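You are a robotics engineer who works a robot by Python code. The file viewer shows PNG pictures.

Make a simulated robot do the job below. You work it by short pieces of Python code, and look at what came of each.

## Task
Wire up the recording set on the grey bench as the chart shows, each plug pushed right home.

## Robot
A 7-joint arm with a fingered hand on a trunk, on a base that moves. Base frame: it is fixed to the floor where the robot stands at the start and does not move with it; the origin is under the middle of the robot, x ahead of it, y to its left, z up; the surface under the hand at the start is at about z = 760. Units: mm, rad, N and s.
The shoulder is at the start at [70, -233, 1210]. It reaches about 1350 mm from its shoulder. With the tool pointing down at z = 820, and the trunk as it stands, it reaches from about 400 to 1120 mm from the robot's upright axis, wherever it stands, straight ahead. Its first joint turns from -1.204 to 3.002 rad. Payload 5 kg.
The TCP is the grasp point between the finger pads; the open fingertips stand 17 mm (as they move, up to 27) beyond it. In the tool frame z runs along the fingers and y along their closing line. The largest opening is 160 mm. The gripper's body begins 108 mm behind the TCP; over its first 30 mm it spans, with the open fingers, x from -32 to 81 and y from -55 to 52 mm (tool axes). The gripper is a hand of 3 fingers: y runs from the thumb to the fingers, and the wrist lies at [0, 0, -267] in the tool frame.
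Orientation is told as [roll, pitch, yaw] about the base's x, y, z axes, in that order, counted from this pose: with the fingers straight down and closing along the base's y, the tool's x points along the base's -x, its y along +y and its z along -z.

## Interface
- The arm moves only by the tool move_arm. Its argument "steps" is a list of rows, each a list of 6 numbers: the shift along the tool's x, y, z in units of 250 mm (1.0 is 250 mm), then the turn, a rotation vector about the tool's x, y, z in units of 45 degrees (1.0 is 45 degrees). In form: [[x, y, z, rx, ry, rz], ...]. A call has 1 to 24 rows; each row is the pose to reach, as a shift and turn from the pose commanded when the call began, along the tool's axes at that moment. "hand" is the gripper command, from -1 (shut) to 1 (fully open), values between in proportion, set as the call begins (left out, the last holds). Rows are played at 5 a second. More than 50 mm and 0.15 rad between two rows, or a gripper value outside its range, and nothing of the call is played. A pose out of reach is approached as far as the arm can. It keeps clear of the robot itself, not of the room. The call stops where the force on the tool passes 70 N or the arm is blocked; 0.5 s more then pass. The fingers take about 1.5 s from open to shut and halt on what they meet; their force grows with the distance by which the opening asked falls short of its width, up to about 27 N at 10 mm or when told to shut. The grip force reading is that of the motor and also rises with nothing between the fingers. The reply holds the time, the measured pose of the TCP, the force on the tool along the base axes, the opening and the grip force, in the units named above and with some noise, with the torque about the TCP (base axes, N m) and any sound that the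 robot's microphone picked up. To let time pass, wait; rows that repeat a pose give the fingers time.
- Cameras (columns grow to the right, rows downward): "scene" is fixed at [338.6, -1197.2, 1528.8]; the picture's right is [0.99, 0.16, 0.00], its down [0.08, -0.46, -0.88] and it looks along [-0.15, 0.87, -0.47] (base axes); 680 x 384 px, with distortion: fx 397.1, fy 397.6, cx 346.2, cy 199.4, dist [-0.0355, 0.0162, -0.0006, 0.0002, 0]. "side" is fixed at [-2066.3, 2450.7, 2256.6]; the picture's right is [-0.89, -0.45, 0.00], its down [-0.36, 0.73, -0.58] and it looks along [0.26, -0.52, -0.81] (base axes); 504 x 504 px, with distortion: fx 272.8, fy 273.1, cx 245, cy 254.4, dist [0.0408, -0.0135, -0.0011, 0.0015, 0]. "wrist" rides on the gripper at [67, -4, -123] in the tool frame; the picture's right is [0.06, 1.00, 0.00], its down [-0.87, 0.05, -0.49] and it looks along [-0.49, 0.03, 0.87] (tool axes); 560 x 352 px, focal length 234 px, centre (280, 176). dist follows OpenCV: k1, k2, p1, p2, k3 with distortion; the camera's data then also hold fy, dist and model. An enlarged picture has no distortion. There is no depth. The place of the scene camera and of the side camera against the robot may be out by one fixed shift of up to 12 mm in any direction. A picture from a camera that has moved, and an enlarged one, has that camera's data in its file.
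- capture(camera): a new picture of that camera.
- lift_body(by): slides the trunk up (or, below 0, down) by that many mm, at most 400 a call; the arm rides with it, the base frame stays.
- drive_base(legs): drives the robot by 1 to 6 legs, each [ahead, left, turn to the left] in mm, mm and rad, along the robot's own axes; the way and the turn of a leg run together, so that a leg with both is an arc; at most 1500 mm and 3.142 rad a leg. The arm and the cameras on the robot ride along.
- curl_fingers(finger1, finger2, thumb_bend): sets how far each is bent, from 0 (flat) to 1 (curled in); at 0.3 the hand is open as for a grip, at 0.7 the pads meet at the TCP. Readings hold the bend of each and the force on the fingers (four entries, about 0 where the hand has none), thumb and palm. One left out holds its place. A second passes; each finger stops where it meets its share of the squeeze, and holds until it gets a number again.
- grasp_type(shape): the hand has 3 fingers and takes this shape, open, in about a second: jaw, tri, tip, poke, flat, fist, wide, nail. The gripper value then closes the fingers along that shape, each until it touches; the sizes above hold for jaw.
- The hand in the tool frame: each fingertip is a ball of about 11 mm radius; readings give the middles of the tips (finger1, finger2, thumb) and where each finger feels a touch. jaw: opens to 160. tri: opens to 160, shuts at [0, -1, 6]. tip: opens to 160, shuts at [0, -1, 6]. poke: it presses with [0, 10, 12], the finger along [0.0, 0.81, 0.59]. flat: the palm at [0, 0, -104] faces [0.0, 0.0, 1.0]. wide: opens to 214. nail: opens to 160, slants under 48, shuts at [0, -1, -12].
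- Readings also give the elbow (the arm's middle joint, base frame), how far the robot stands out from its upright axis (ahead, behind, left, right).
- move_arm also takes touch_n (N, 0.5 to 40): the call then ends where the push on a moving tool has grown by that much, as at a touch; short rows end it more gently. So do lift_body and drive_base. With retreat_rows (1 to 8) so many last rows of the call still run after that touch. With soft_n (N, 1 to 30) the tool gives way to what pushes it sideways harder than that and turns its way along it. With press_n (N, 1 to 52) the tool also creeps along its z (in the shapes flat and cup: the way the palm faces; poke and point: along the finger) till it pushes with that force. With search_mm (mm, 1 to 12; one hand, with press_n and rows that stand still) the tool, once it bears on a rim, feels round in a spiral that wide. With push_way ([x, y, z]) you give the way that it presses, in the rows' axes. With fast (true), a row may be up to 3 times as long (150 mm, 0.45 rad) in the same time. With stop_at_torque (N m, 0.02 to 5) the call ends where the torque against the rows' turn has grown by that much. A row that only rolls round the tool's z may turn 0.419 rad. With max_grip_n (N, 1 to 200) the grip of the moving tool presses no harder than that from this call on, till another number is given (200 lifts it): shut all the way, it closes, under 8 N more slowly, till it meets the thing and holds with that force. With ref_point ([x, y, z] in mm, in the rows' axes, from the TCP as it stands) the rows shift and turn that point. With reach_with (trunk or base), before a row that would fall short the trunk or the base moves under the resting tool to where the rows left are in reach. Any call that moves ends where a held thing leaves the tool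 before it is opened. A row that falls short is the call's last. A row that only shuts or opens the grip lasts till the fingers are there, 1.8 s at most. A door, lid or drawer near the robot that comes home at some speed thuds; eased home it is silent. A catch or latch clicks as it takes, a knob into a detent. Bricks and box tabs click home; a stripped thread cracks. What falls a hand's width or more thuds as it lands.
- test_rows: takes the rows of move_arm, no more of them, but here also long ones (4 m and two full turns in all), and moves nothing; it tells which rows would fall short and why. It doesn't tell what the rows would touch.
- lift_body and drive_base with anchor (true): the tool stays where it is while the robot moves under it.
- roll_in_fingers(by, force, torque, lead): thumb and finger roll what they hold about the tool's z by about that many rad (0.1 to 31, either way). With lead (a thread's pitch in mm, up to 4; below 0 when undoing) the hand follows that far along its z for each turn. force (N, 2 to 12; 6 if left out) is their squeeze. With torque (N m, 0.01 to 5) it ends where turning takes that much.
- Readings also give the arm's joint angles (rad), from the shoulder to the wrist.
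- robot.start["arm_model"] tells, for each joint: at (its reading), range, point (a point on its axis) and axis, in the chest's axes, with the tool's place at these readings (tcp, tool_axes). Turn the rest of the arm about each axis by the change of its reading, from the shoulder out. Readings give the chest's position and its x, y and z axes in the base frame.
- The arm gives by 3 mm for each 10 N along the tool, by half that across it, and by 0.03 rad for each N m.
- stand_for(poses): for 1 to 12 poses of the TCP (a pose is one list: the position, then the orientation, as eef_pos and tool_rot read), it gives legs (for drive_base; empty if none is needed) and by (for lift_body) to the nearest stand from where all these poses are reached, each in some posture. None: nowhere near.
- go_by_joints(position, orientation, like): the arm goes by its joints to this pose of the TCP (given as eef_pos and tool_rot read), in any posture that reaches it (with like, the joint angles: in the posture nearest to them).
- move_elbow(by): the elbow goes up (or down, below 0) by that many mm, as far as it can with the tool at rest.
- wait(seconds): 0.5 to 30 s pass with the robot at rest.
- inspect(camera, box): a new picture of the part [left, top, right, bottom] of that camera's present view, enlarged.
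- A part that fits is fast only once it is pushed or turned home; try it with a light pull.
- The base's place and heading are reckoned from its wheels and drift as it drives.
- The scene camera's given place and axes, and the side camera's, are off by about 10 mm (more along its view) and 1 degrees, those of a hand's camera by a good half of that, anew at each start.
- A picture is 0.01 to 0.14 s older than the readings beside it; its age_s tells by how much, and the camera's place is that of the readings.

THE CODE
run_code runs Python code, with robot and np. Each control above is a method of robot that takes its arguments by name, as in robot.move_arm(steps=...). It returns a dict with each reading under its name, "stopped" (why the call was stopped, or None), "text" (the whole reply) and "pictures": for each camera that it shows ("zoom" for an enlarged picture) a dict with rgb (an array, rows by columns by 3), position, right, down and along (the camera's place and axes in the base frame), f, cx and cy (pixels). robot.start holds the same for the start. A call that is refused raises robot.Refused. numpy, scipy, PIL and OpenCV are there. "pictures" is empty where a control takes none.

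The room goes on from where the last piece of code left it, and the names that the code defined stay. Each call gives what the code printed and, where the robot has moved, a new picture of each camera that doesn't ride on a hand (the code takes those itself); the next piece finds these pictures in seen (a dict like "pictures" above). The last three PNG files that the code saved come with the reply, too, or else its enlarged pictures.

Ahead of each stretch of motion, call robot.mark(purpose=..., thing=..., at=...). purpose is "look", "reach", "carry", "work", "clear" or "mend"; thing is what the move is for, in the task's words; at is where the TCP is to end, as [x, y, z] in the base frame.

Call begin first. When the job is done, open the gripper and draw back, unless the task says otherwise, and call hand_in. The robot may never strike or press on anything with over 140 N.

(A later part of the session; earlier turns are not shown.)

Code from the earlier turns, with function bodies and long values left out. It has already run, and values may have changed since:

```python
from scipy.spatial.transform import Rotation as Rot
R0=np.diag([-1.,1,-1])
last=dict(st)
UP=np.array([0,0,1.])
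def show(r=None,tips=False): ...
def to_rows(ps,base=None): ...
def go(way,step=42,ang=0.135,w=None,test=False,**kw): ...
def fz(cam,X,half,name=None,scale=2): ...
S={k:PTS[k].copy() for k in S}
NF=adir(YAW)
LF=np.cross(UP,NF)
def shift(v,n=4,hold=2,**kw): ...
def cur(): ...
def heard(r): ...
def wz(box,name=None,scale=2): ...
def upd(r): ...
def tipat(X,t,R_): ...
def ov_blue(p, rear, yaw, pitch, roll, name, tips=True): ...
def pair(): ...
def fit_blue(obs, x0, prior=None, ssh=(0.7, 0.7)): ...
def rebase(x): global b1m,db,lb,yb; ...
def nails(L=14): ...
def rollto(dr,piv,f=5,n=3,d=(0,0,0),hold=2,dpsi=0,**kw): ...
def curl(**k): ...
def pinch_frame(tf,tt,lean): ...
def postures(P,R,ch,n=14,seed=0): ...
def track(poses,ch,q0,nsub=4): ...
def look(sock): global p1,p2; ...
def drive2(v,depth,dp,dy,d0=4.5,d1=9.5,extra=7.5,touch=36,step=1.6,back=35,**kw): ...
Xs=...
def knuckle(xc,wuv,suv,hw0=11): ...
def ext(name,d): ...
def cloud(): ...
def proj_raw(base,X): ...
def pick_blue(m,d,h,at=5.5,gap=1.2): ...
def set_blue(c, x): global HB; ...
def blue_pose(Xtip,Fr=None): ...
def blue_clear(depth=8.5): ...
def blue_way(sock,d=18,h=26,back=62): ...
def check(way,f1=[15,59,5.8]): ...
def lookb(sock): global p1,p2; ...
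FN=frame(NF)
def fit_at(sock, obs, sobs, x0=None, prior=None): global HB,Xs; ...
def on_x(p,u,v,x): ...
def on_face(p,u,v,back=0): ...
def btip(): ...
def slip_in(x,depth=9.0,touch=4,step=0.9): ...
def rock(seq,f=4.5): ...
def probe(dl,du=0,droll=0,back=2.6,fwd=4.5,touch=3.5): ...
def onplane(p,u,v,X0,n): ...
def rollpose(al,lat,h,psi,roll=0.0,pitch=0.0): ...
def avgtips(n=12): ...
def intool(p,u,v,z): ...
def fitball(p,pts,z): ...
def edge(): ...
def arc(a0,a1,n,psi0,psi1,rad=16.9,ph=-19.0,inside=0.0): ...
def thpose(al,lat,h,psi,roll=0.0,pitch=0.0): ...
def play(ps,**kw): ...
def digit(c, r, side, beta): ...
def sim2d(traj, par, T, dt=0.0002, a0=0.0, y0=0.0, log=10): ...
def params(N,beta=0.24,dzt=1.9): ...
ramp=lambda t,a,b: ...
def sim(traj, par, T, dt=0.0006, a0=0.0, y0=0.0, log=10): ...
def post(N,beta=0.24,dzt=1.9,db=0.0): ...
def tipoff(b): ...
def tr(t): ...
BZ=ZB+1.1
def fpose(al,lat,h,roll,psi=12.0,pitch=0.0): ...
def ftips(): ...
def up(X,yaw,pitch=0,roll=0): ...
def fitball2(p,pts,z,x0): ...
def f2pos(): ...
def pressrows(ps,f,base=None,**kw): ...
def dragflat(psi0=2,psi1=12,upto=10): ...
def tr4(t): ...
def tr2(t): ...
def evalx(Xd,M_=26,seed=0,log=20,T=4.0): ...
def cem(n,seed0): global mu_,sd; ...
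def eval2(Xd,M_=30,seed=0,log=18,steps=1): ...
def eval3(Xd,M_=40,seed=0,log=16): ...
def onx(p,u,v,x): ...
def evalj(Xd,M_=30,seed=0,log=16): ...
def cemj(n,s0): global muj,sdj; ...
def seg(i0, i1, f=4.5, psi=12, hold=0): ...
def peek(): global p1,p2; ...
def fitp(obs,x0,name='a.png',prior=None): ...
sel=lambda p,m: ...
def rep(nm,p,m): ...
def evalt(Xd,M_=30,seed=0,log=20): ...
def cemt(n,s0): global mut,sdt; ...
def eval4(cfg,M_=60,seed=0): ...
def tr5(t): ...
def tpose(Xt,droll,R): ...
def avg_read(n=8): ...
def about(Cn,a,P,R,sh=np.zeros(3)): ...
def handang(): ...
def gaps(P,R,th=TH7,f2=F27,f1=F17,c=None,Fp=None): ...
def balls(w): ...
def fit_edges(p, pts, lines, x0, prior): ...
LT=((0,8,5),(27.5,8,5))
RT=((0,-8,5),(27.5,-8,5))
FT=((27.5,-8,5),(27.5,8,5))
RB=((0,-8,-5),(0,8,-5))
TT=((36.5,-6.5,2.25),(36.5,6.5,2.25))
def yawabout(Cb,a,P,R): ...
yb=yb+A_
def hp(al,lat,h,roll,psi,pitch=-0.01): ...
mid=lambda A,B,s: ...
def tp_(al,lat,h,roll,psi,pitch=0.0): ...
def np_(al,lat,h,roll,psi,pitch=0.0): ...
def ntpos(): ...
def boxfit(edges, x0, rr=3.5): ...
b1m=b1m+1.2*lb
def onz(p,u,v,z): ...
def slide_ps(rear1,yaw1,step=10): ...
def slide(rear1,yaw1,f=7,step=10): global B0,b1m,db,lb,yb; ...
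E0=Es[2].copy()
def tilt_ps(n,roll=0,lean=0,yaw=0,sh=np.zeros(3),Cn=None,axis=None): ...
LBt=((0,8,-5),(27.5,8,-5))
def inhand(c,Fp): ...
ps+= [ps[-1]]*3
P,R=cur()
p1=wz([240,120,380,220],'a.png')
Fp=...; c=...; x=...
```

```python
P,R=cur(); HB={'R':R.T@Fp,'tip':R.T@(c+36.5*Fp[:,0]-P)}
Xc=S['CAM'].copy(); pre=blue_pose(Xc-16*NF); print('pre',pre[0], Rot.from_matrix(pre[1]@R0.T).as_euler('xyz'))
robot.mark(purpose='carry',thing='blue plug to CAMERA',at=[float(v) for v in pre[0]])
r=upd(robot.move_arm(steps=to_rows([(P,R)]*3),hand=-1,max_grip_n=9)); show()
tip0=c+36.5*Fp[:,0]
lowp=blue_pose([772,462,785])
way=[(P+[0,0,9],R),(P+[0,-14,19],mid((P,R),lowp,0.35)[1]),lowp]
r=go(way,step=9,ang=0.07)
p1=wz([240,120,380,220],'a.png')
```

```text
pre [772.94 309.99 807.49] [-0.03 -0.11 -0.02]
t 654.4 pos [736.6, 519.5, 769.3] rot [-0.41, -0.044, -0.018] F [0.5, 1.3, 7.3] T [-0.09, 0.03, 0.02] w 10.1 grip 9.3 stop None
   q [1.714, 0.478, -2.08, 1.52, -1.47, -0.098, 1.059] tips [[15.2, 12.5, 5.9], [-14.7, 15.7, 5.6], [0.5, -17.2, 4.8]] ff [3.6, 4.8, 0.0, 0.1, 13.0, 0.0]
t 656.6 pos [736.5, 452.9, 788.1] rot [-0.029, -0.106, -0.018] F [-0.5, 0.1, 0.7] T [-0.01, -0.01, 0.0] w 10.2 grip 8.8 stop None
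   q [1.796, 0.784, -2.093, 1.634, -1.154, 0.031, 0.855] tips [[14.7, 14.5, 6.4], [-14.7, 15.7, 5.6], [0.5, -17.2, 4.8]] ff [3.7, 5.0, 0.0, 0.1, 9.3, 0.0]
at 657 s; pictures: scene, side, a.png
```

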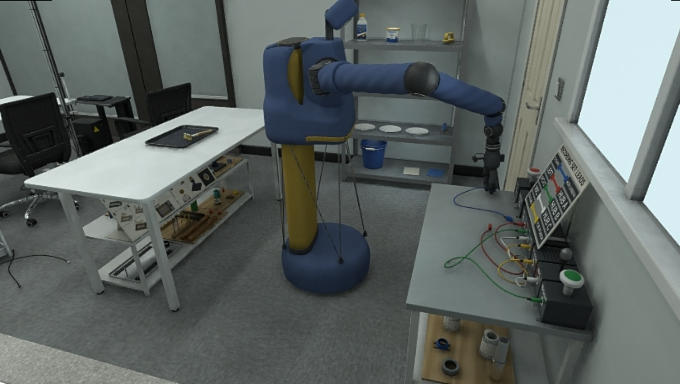

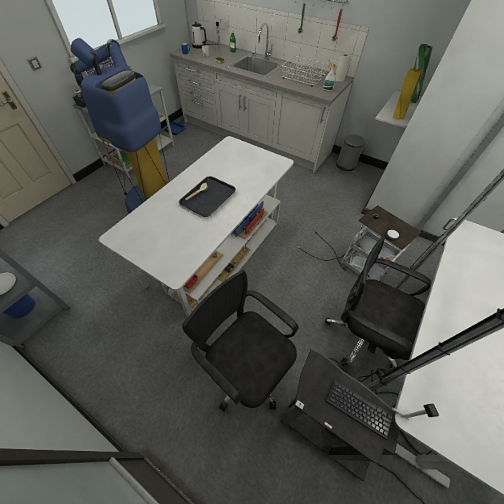

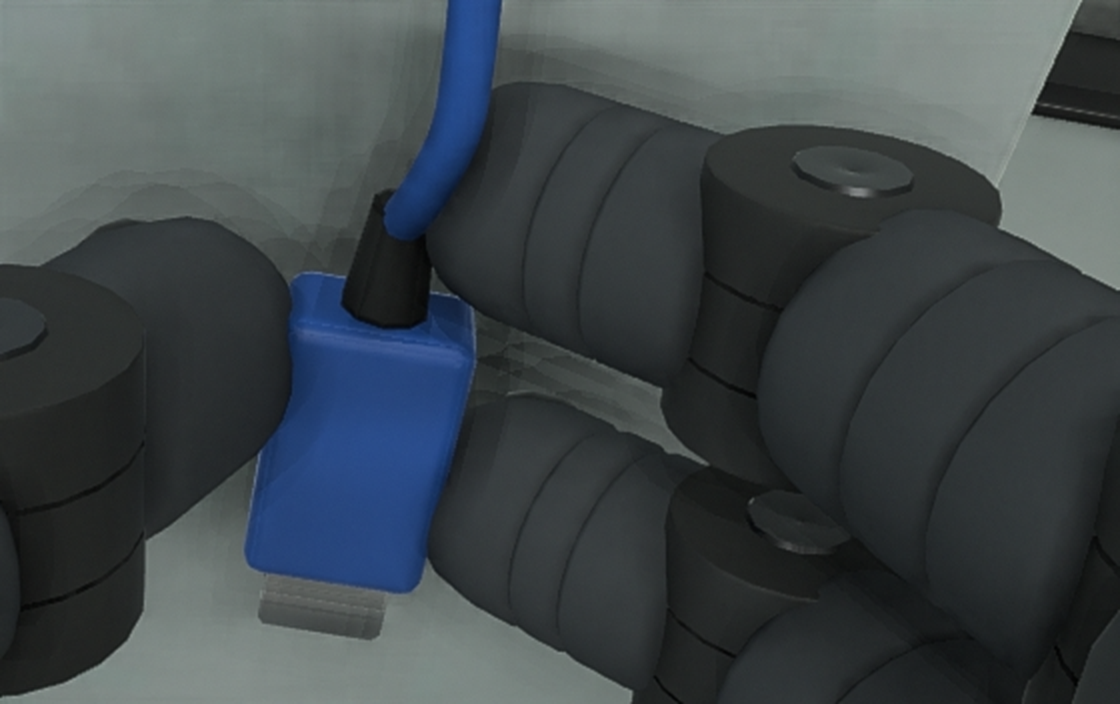

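```python
r=go([pre],step=20,ang=0.07,hand=-1,max_grip_n=16)
p1=wz([230,140,340,250],'a.png')
p2=fz('scene',Xc-15*NF,22,'b.png')
```

```text
t 658.7 pos [770.6, 299.4, 804.1] rot [-0.033, -0.113, -0.024] F [0.2, -0.3, -0.5] T [-0.03, -0.02, 0.0] w 10.1 grip 16.0 stop None
   q [1.831, 0.878, -2.149, 1.431, -1.141, 0.119, 0.579] tips [[14.7, 14.5, 6.4], [-14.7, 15.7, 5.6], [0.1, -15.6, 4.0]] ff [5.9, 8.7, 0.0, 0.0, 15.7, 0.0]
at 659 s; pictures: scene, side, a.png, b.png
```

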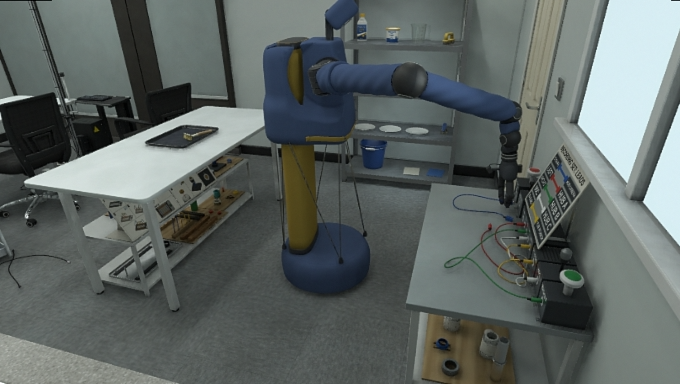

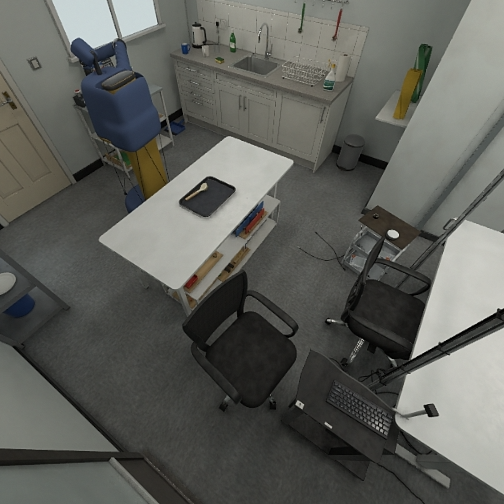

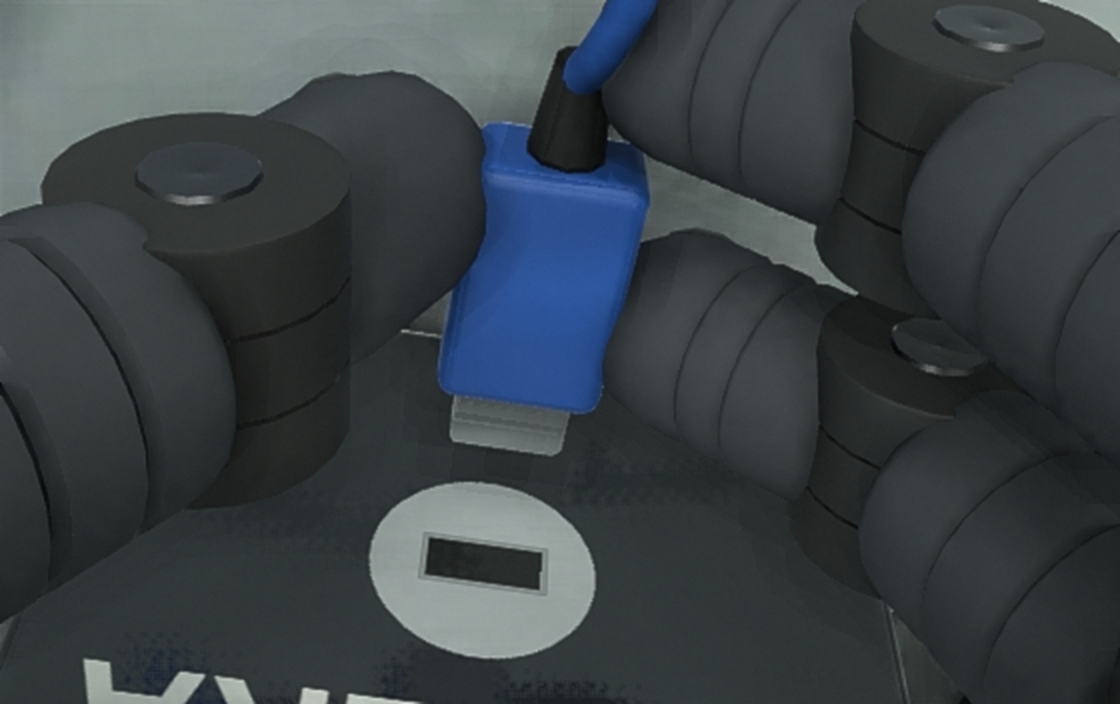

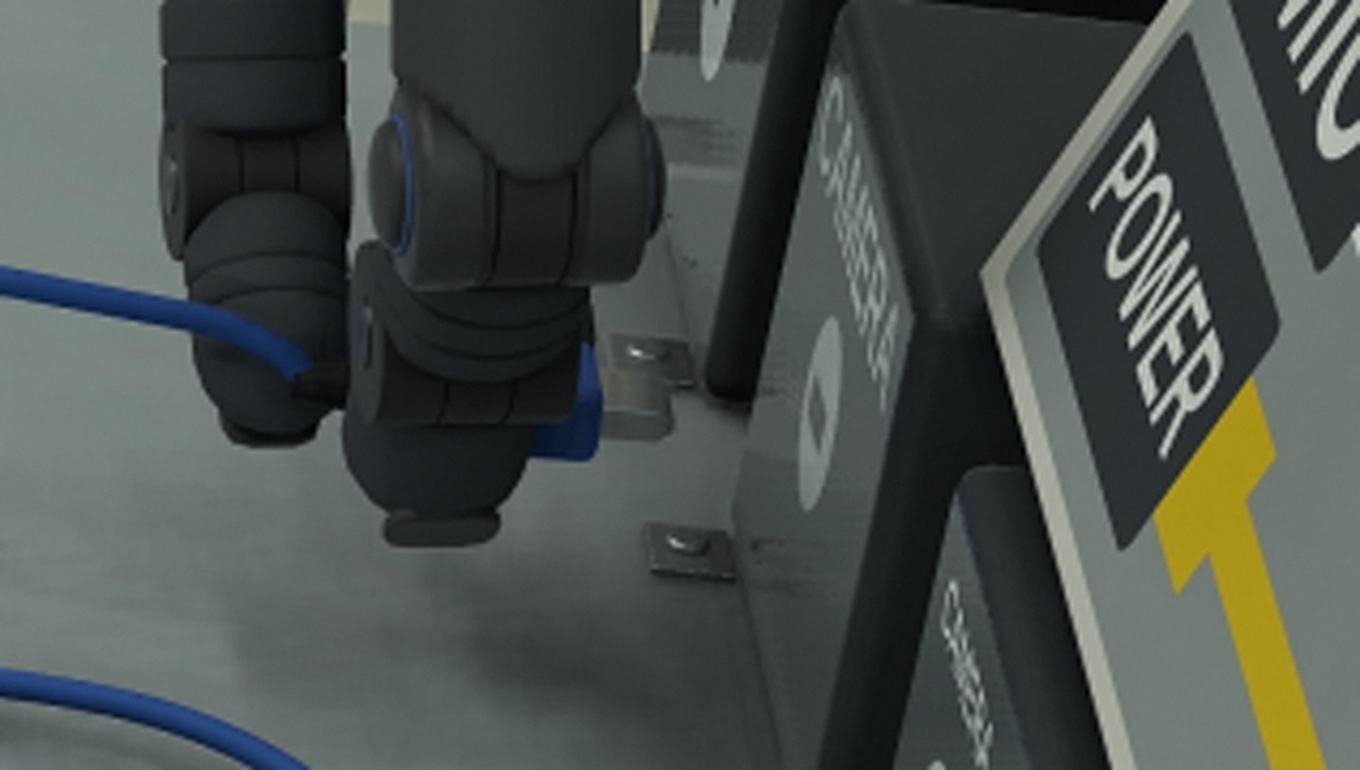

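```python
obs=[(p1,438,392,(27.5,-8,5)),(p1,598,414,(27.5,8,5)),(p1,648,200,(0,8,5)),(p1,484,176,(0,-8,5)),(p1,484,121,(0,-8,-5)),(p1,643,145,(0,8,-5)),(p1,506,450,(36.5,0,2.25)),
     (p2,673,415,(36.5,-6.5,2.25)),(p2,670,439,(36.5,-6.5,-2.25)),(p2,603,415,(27.5,-8,5)),(p2,597,462,(27.5,-8,-5)),(p2,594,343,(27.5,8,5)),(p2,293,385,(-9.7,0,0))]
sobs=[(p1,484,563.5,(0,0,0)),(p1,369.5,547.5,(0,-13,0)),(p1,594.5,579,(0,13,0)),(p1,490,482,(0,0,-13)),(p1,476,657,(0,0,13)),(p2,820,414,(0,0,0))]
x=fit_at('CAM',obs,sobs)
P,R=cur(); Fw=R@HB['R']; c=P+R@HB['tip']-36.5*Fw[:,0]; inhand(c,Fw)
```

```text
tip rel [-18.49   0.01  -1.77] +- [0.25 0.34 0.34] yaw,pitch,roll [ 0.76 -2.94  2.  ] +- [0.63 0.65 1.46] socket shift [2.6  0.75 0.05] scene [-2.39  0.02] 
res [ 0.98  0.28 -0.9   0.89 -0.43 -0.91 -1.19 -1.73  0.75 -0.81  0.58 -0.25  0.39  0.7   0.51  0.83 -0.06  2.67  0.81 -4.81 -0.59  1.27 -0.11 -0.15  0.95 -0.34
 -0.4   0.26  1.2   0.37 -0.64  0.32 -0.22  0.73 -0.03 -0.88 -0.69  0.29  0.87  0.25  0.02 -1.2   0.01]
balls in plug frame [array([-12.5,  11.5,  -1.1]), array([16.5, 15.5,  1.3]), array([  4.5, -16.9,   4. ])] touch [array([-11.7,   3.7,   0.8]), array([16.2,  7.7,  1.6]), array([ 4.3, -8.5,  3.6])]
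at 659 s; pictures: a.png, b.png
```

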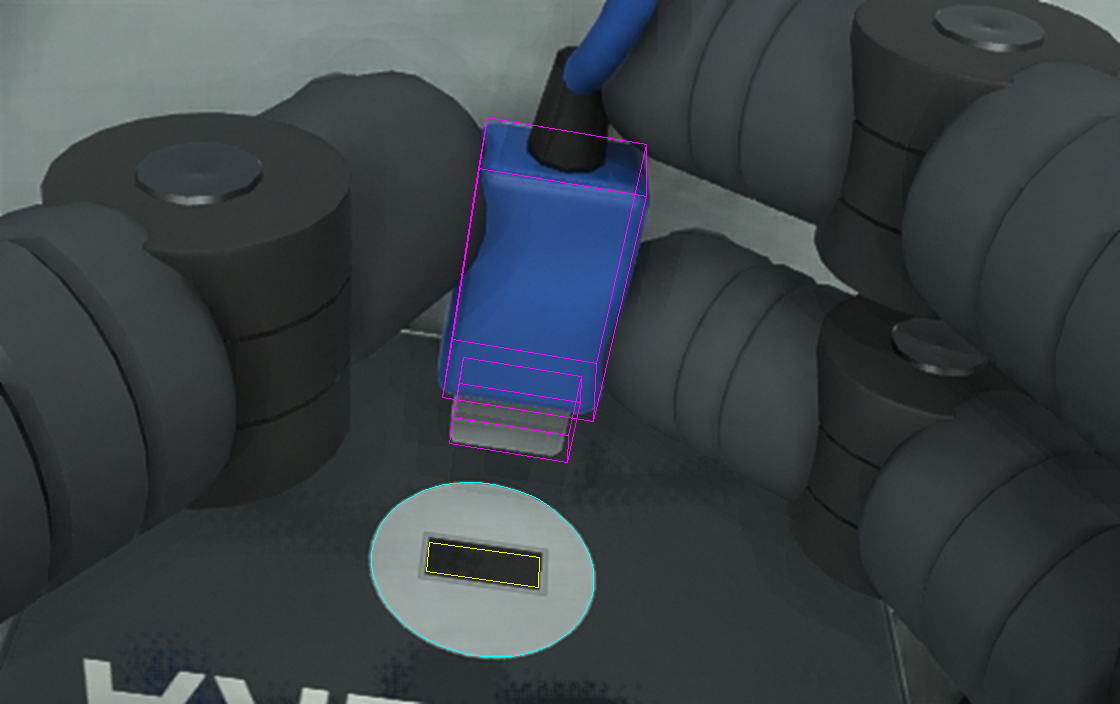

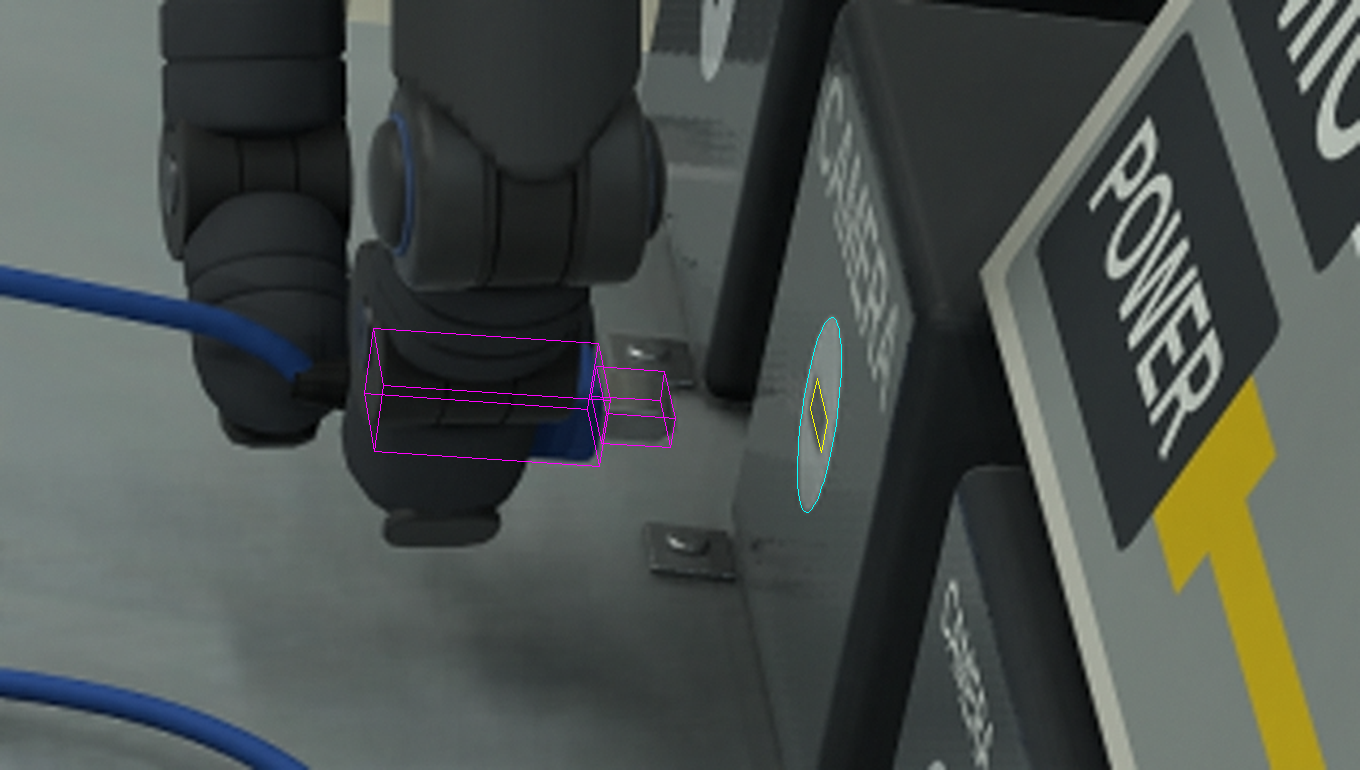

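```python
obs=[o for o in obs if not (o[0] is p2 and o[1]==603)]
x=fit_at('CAM',obs,sobs)
ps=[blue_pose(Xs-9*NF),blue_pose(Xs-3*NF)]
r=go(ps,step=5,ang=0.03); btip()
p1=wz([240,150,320,230],'a.png')
p2=fz('scene',Xs-15*NF,22,'b.png')
```

```text
tip rel [-18.57  -0.32  -1.45] +- [0.25 0.35 0.34] yaw,pitch,roll [ 0.18 -3.06 -1.46] +- [0.65 0.66 1.54] socket shift [2.46 0.73 0.15] scene [-2.21  0.07] 
res [ 1.01  1.05 -0.73  0.57  0.34 -1.21 -0.48 -1.23  0.12 -0.55  0.01 -0.7  -0.04  0.92  0.55 -0.65  0.08  1.5  -0.45  0.03 -0.06  0.05  0.93 -1.08 -0.4   0.19
  1.15  0.29 -0.6   0.25 -0.22  0.62 -0.04 -0.92 -0.45  0.07  0.82  0.24  0.05 -1.11  0.03]
t 659.8 pos [786.2, 298.6, 809.3] rot [-0.002, -0.058, -0.028] F [0.8, -0.2, 0.1] T [0.03, -0.01, 0.0] w 10.1 grip 16.0 stop None
   q [1.815, 0.829, -2.145, 1.321, -1.175, 0.216, 0.527] tips [[14.7, 14.5, 6.4], [-14.7, 15.7, 5.6], [0.1, -15.6, 4.0]] ff [5.9, 8.8, 0.1, 0.0, 15.8, 0.0]
tab tip rel [-3.14  1.31  1.33] F [ 0.82 -0.1   0.1 ] touch [array([-52.72,   4.09,   1.93]), array([-23.08,   9.41,   2.34]), array([-34.1 ,  -6.58,   3.46])]
at 660 s; pictures: scene, side, a.png, b.png
```

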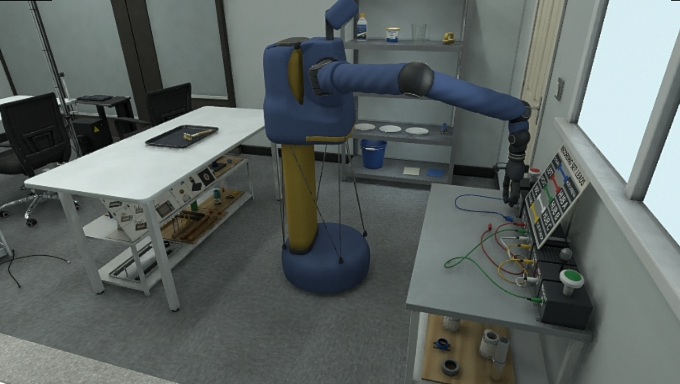

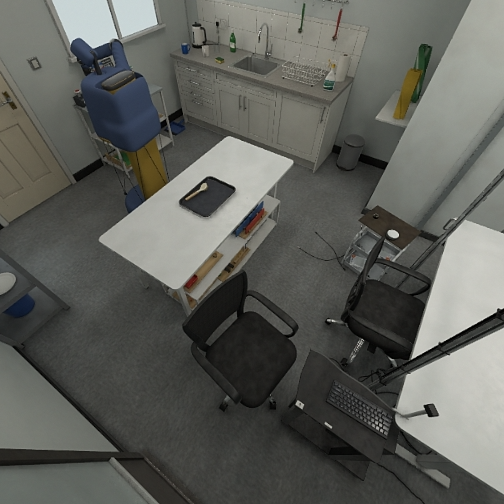

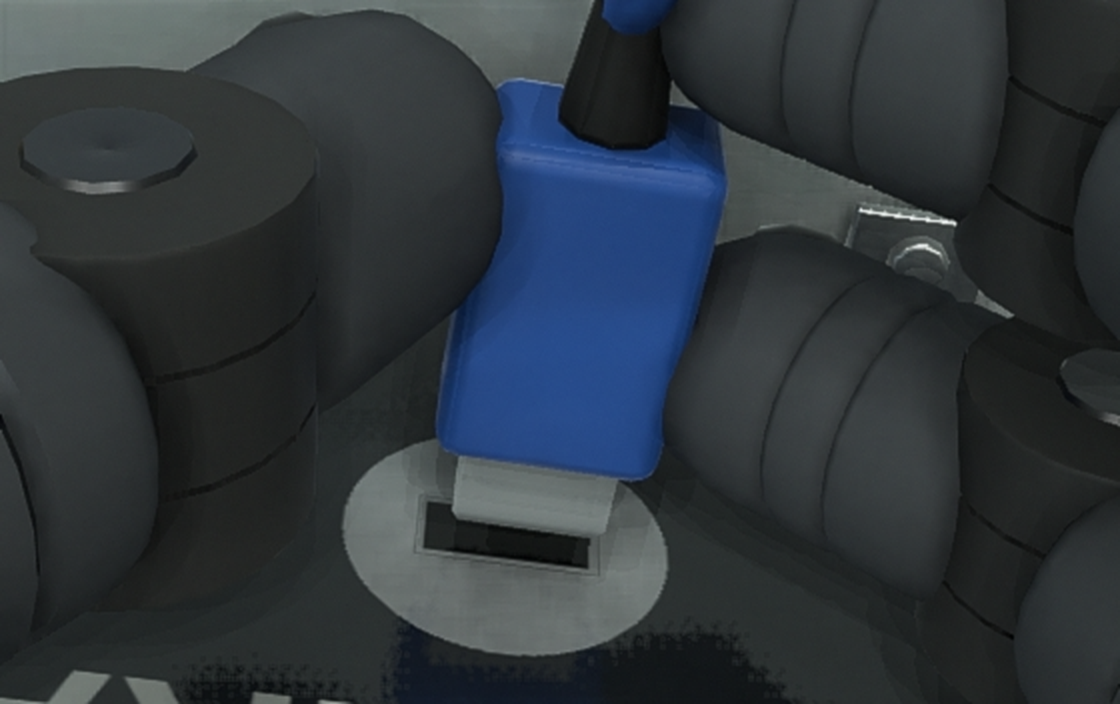

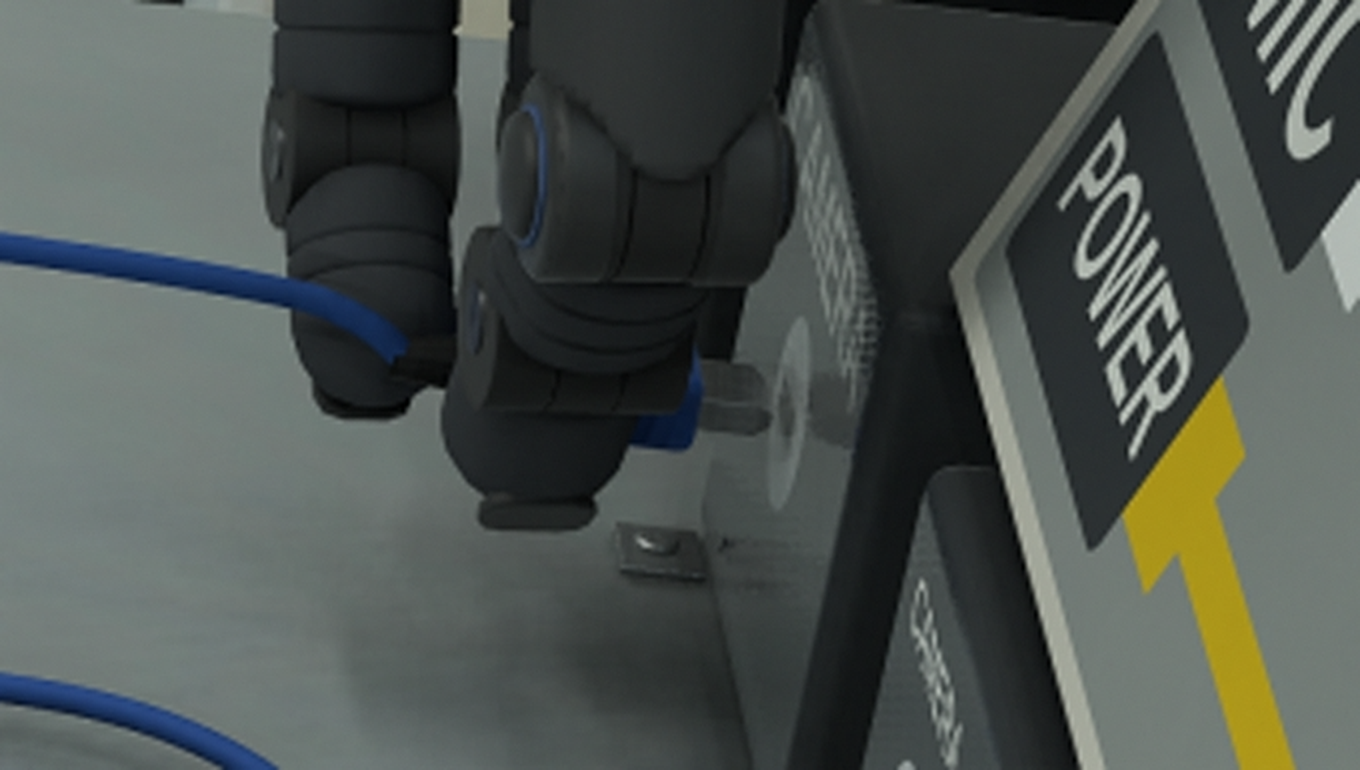

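```python
obs=[(p1,436,453,(27.5,-8,5)),(p1,655,483,(27.5,8,5)),(p1,726,192,(0,8,5)),(p1,500,158,(0,-8,5)),(p1,501,76,(0,-8,-5)),(p1,719,110,(0,8,-5)),(p1,528,528,(36.5,0,2.25)),
     (p2,772,410,(36.5,-6.5,2.25)),(p2,767,436,(36.5,-6.5,-2.25)),(p2,693,451,(27.5,-8,-5)),(p2,696,338,(27.5,8,5)),(p2,390,362,(-9.7,0,0))]
sobs=[(p1,508.5,534,(0,0,0)),(p1,343,512,(0,-13,0)),(p1,667,557,(0,13,0)),(p1,499,653,(0,0,13)),(p2,788,414,(0,0,0))]
x=fit_at('CAM',obs,sobs,x0=np.r_[-3,1,1,np.zeros(8)])
```

```text
tip rel [-2.67  1.25  0.52] +- [0.25 0.36 0.35] yaw,pitch,roll [-0.57  0.26 -1.72] +- [0.65 0.66 1.54] socket shift [2.2  0.52 0.75] scene [-2.23  0.52] 
res [ 0.99  0.95 -0.73  0.13  0.61 -1.81  0.06 -1.46 -0.14  0.1  -0.32 -0.39 -0.24  1.38  0.54 -0.31 -0.02  1.19 -0.61  0.99 -0.45 -0.67  1.53 -1.3  -0.84  0.54
  0.84  0.97 -0.95 -0.31  0.82 -0.82 -0.41  0.02  0.73  0.17  0.25 -1.12  0.26]
at 660 s; pictures: a.png, b.png
```

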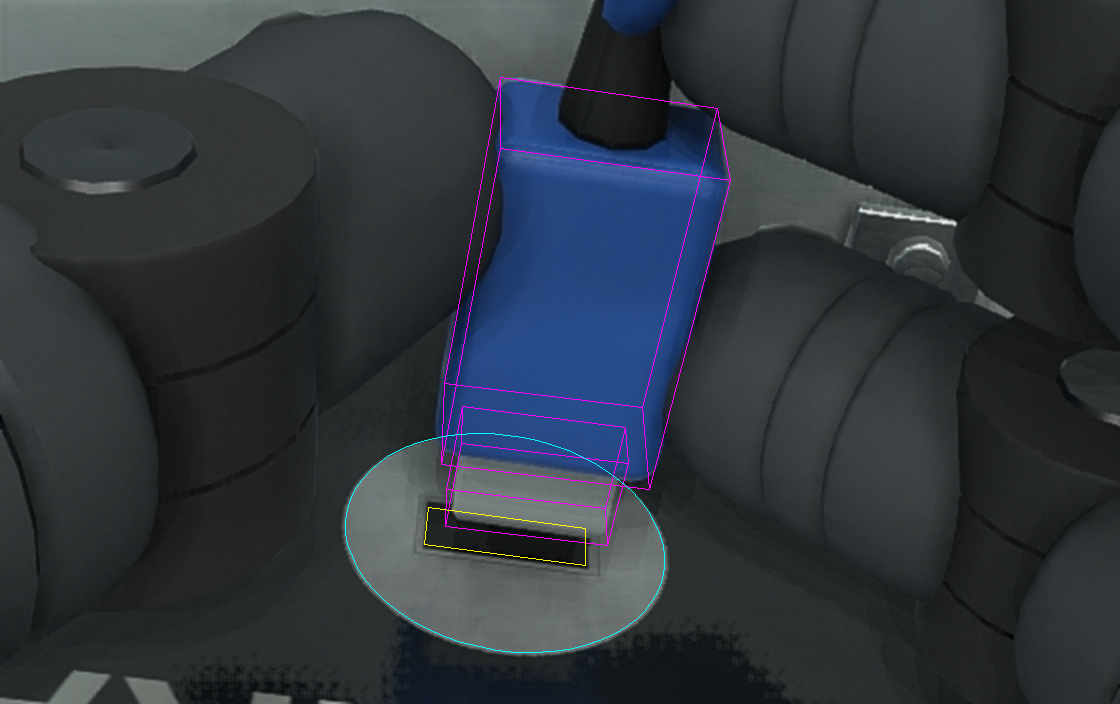

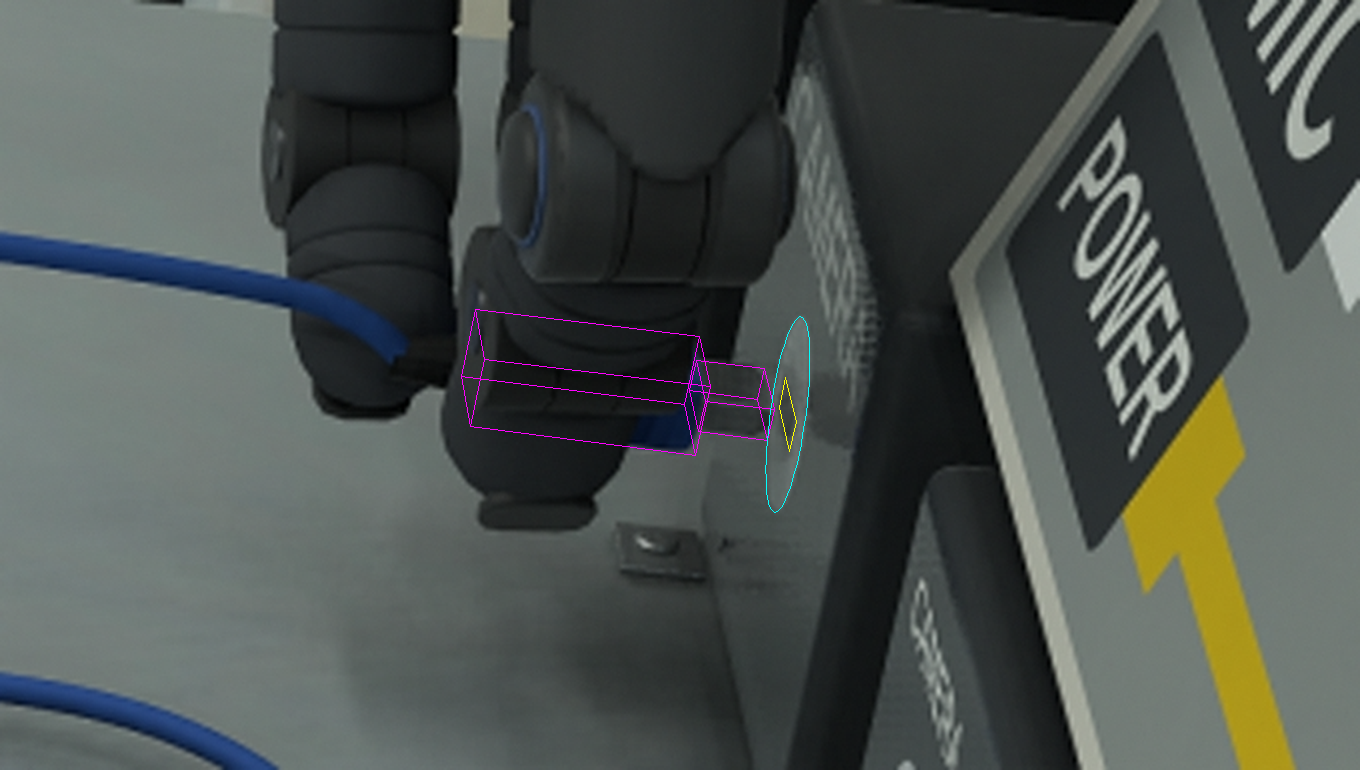

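```python
robot.mark(purpose='work',thing='blue plug into CAMERA',at=[float(v) for v in blue_pose(Xs+9*NF)[0]])
P,R=cur(); cc=-1.25*LF-0.3*UP; X0=P+R@HB['tip']
R2=Rot.from_rotvec(NF*0.02).as_matrix()@R
ps=[tipat(X0+cc+0.4*NF,HB['tip'],R2)]+[tipat(X0+cc+d*NF,HB['tip'],R2) for d in np.arange(1.4,7.6,1.0)]
r=upd(robot.move_arm(steps=to_rows(ps),touch_n=8,hand=-1,max_grip_n=20)); show(); btip(); print(heard(r))
p1=wz([240,150,320,230],'a.png')
p2=fz('scene',Xs-15*NF,22,'b.png')
```

```text
t 661.9 pos [790.9, 295.0, 808.1] rot [0.021, -0.057, -0.029] F [-5.7, 0.6, 0.5] T [0.03, 0.03, 0.01] w 9.7 grip 20.3 stop None
   q [1.805, 0.826, -2.138, 1.29, -1.168, 0.244, 0.504] tips [[14.7, 14.5, 6.4], [-14.8, 17.2, 7.2], [0.1, -15.6, 4.0]] ff [7.6, 10.5, 0.0, 0.1, 19.3, 0.1]
tab tip rel [ 2.96 -1.32 -0.02] F [-5.73 -0.14  0.5 ] touch [array([-45.69,   1.49,   0.83]), array([-16.97,   8.24,   0.79]), array([-28.41,  -9.47,   3.19])]
[]
at 662 s; pictures: scene, side, a.png, b.png
```

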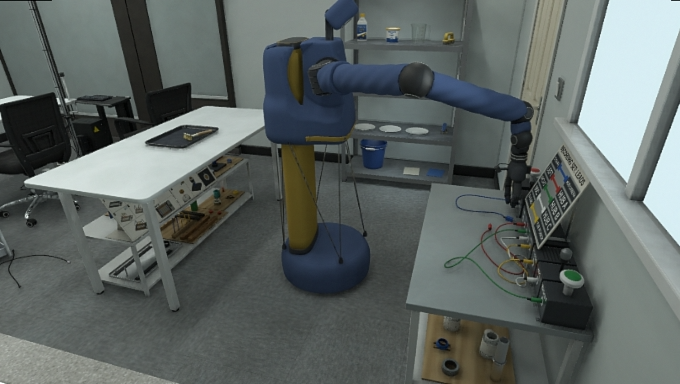

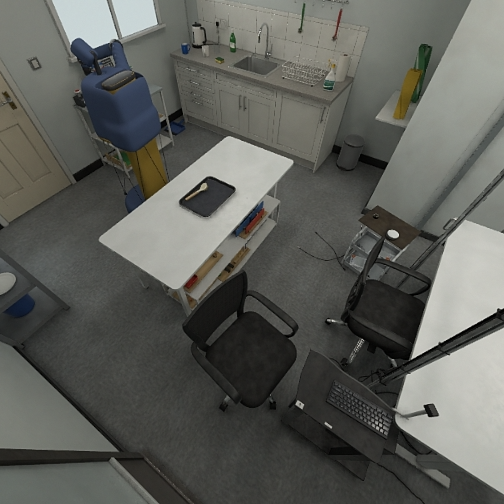

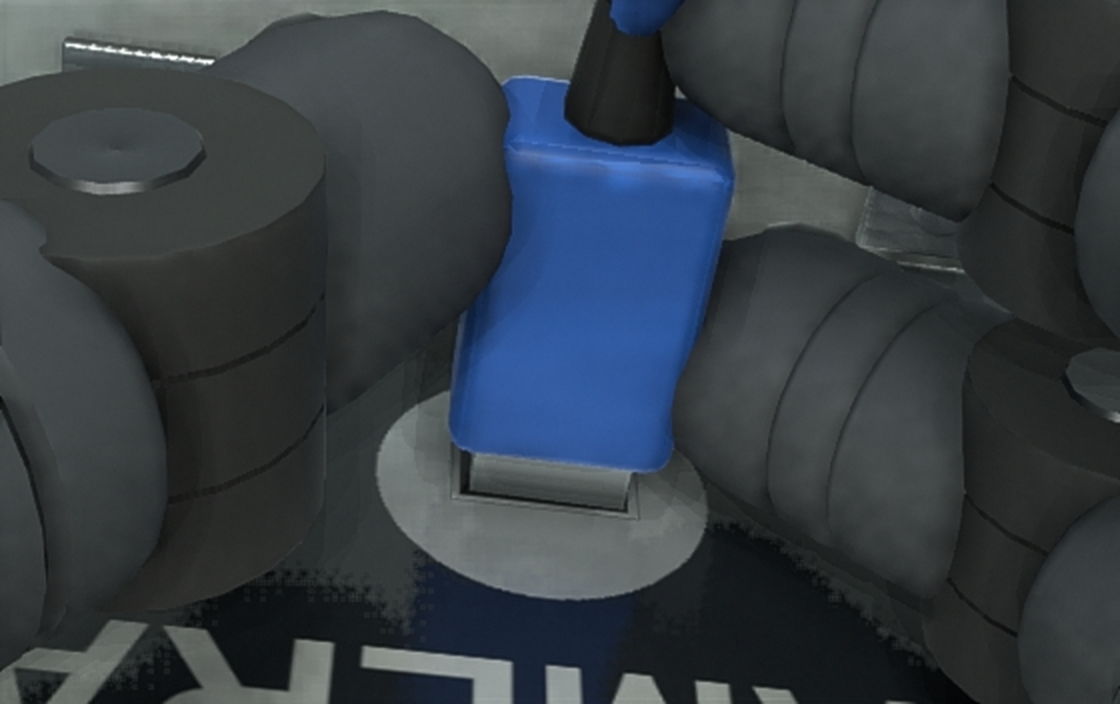

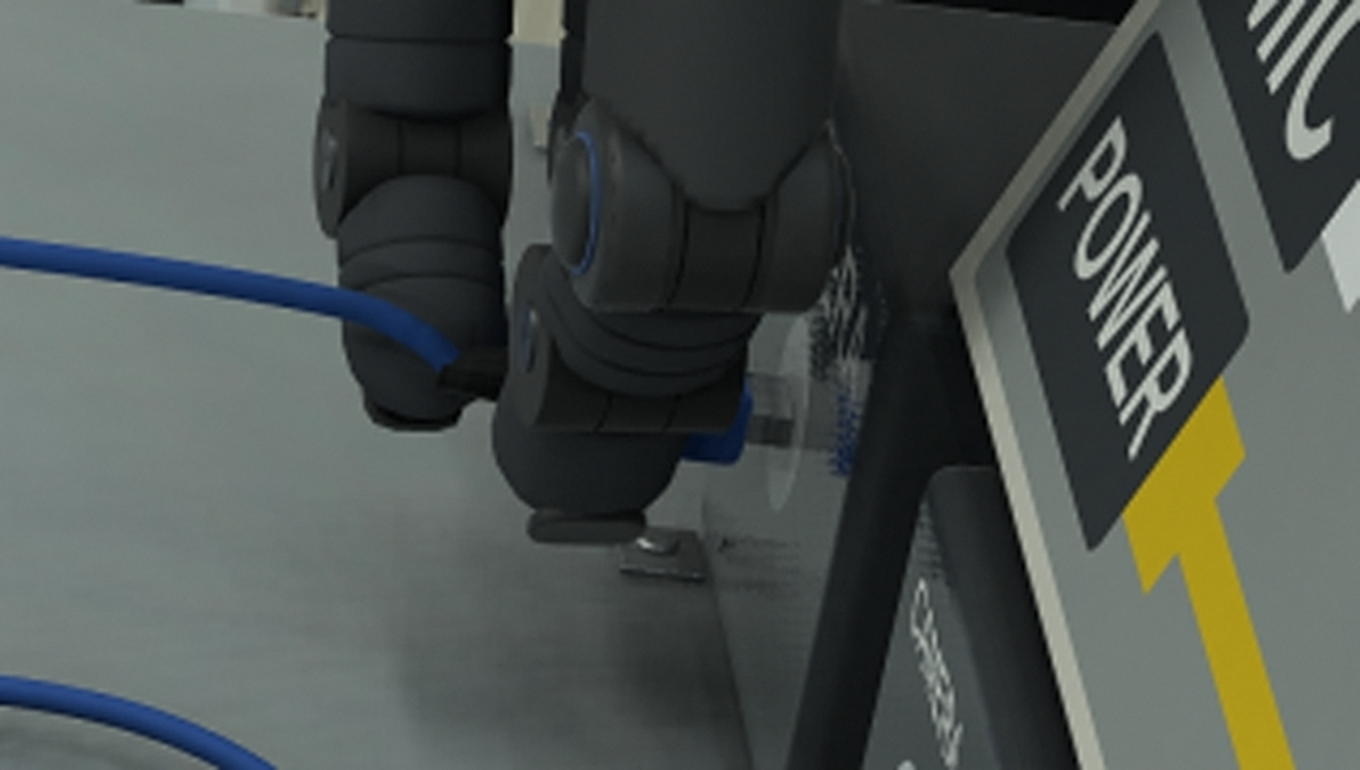

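```python
P,R=cur()
ps=[(P+d*NF+0.4*LF*min(1,d/4),R) for d in np.arange(1.3,11.8,1.3)]; ps+=[ps[-1]]
r=upd(robot.move_arm(steps=to_rows(ps),touch_n=20,hand=-1,max_grip_n=200)); show(); btip(); print(heard(r))
p1=wz([240,150,320,230],'a.png')
p2=fz('scene',Xs-15*NF,22,'b.png')
```

```text
t 667.9 pos [799.3, 293.0, 808.6] rot [0.023, -0.052, -0.026] F [-23.9, 2.3, -1.1] T [0.03, 0.1, 0.08] w 9.0 grip 27.1 stop None
   q [1.796, 0.806, -2.138, 1.251, -1.173, 0.264, 0.485] tips [[14.7, 14.5, 6.4], [-14.8, 17.2, 7.2], [0.1, -15.1, 4.2]] ff [11.1, 19.2, 0.1, 0.0, 26.2, 0.0]
tab tip rel [11.1  -1.35 -0.21] F [-24.    -0.79  -1.1 ] touch [array([-37.05,   1.29,   0.98]), array([-6.51, 10.29,  1.82]), array([-20.69,  -9.81,   2.67])]
['heard: snap']
at 668 s; pictures: scene, side, a.png, b.png
```

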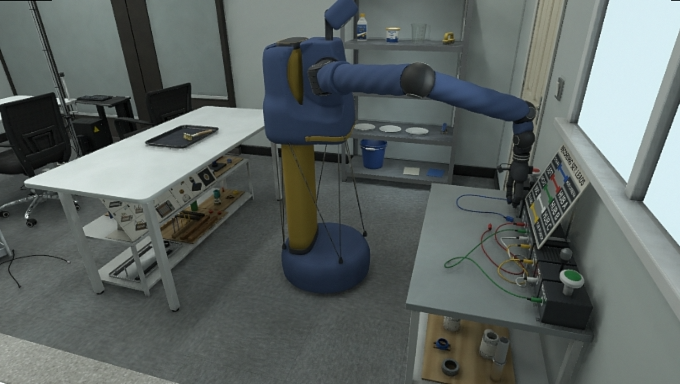

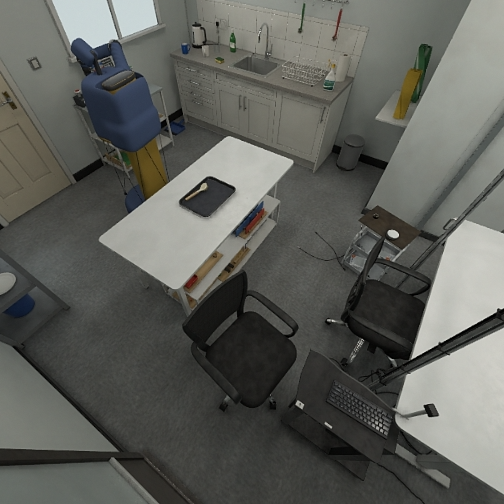

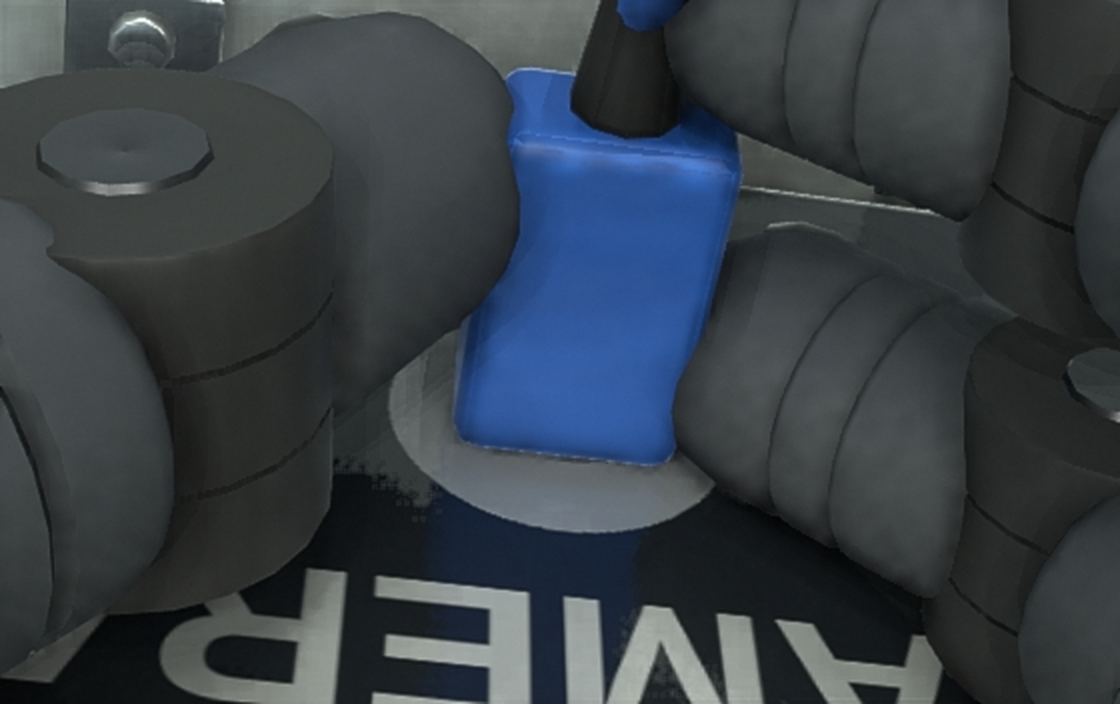

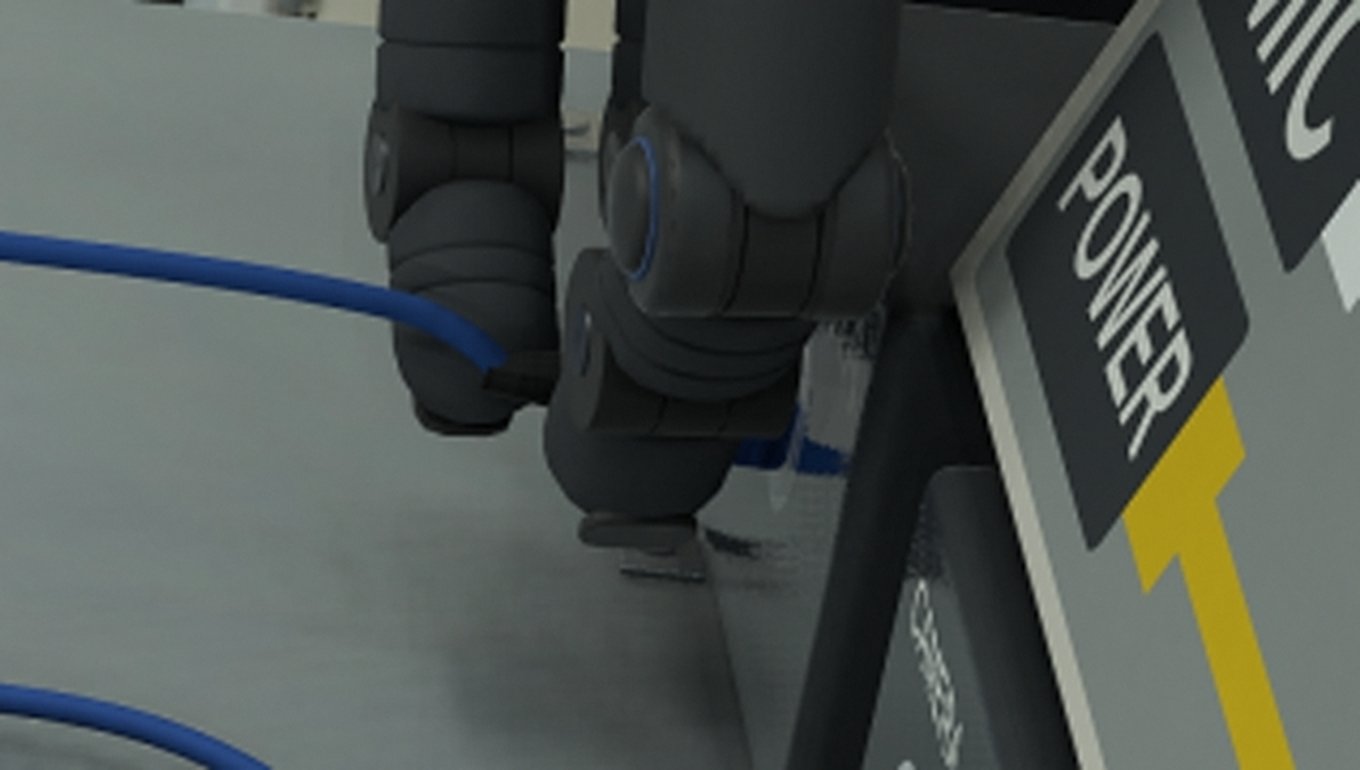

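```python
r=shift(-6.0*NF,n=3,hold=1); btip()
F=np.array(last['wrist_force'])@NF
if F<2.5:
    r=shift(-min(2.5,(3.5-F)*0.27)*NF,n=1,hold=1); btip()
print(heard(r))
p1=wz([240,150,320,230],'a.png')
```

```text
t 668.8 pos [798.8, 294.6, 807.8] rot [0.024, -0.058, -0.027] F [-7.2, -1.0, -1.0] T [0.01, 0.03, 0.03] w 9.0 grip 26.5 stop None
   q [1.799, 0.815, -2.135, 1.267, -1.171, 0.251, 0.494] tips [[14.7, 14.5, 6.4], [-14.8, 17.2, 7.2], [0.1, -15.1, 4.2]] ff [10.5, 15.8, 0.1, 0.0, 26.3, 0.0]
[]
tab tip rel [10.01 -1.16 -0.39] F [-7.01 -1.92 -1.  ] touch [array([-38.23,   2.11,   1.11]), array([-7.99,  9.08,  0.37]), array([-20.71, -10.18,   2.01])]
t 669.3 pos [798.5, 294.9, 807.8] rot [0.02, -0.058, -0.029] F [-0.4, -3.2, -1.4] T [-0.03, 0.0, -0.01] w 8.9 grip 27.1 stop None
   q [1.801, 0.82, -2.133, 1.276, -1.171, 0.246, 0.499] tips [[14.7, 14.5, 6.4], [-14.9, 16.1, 6.9], [0.1, -15.1, 4.2]] ff [10.1, 14.1, 0.0, 0.0, 26.8, 0.0]
[]
tab tip rel [ 9.79 -0.76 -0.32] F [ 0.01 -3.22 -1.4 ] touch [array([-39.41,   2.47,   0.76]), array([-8.27,  9.63,  0.19]), array([-21.4 ,  -8.41,   2.19])]
[]
at 669 s; pictures: scene, side, a.png
```

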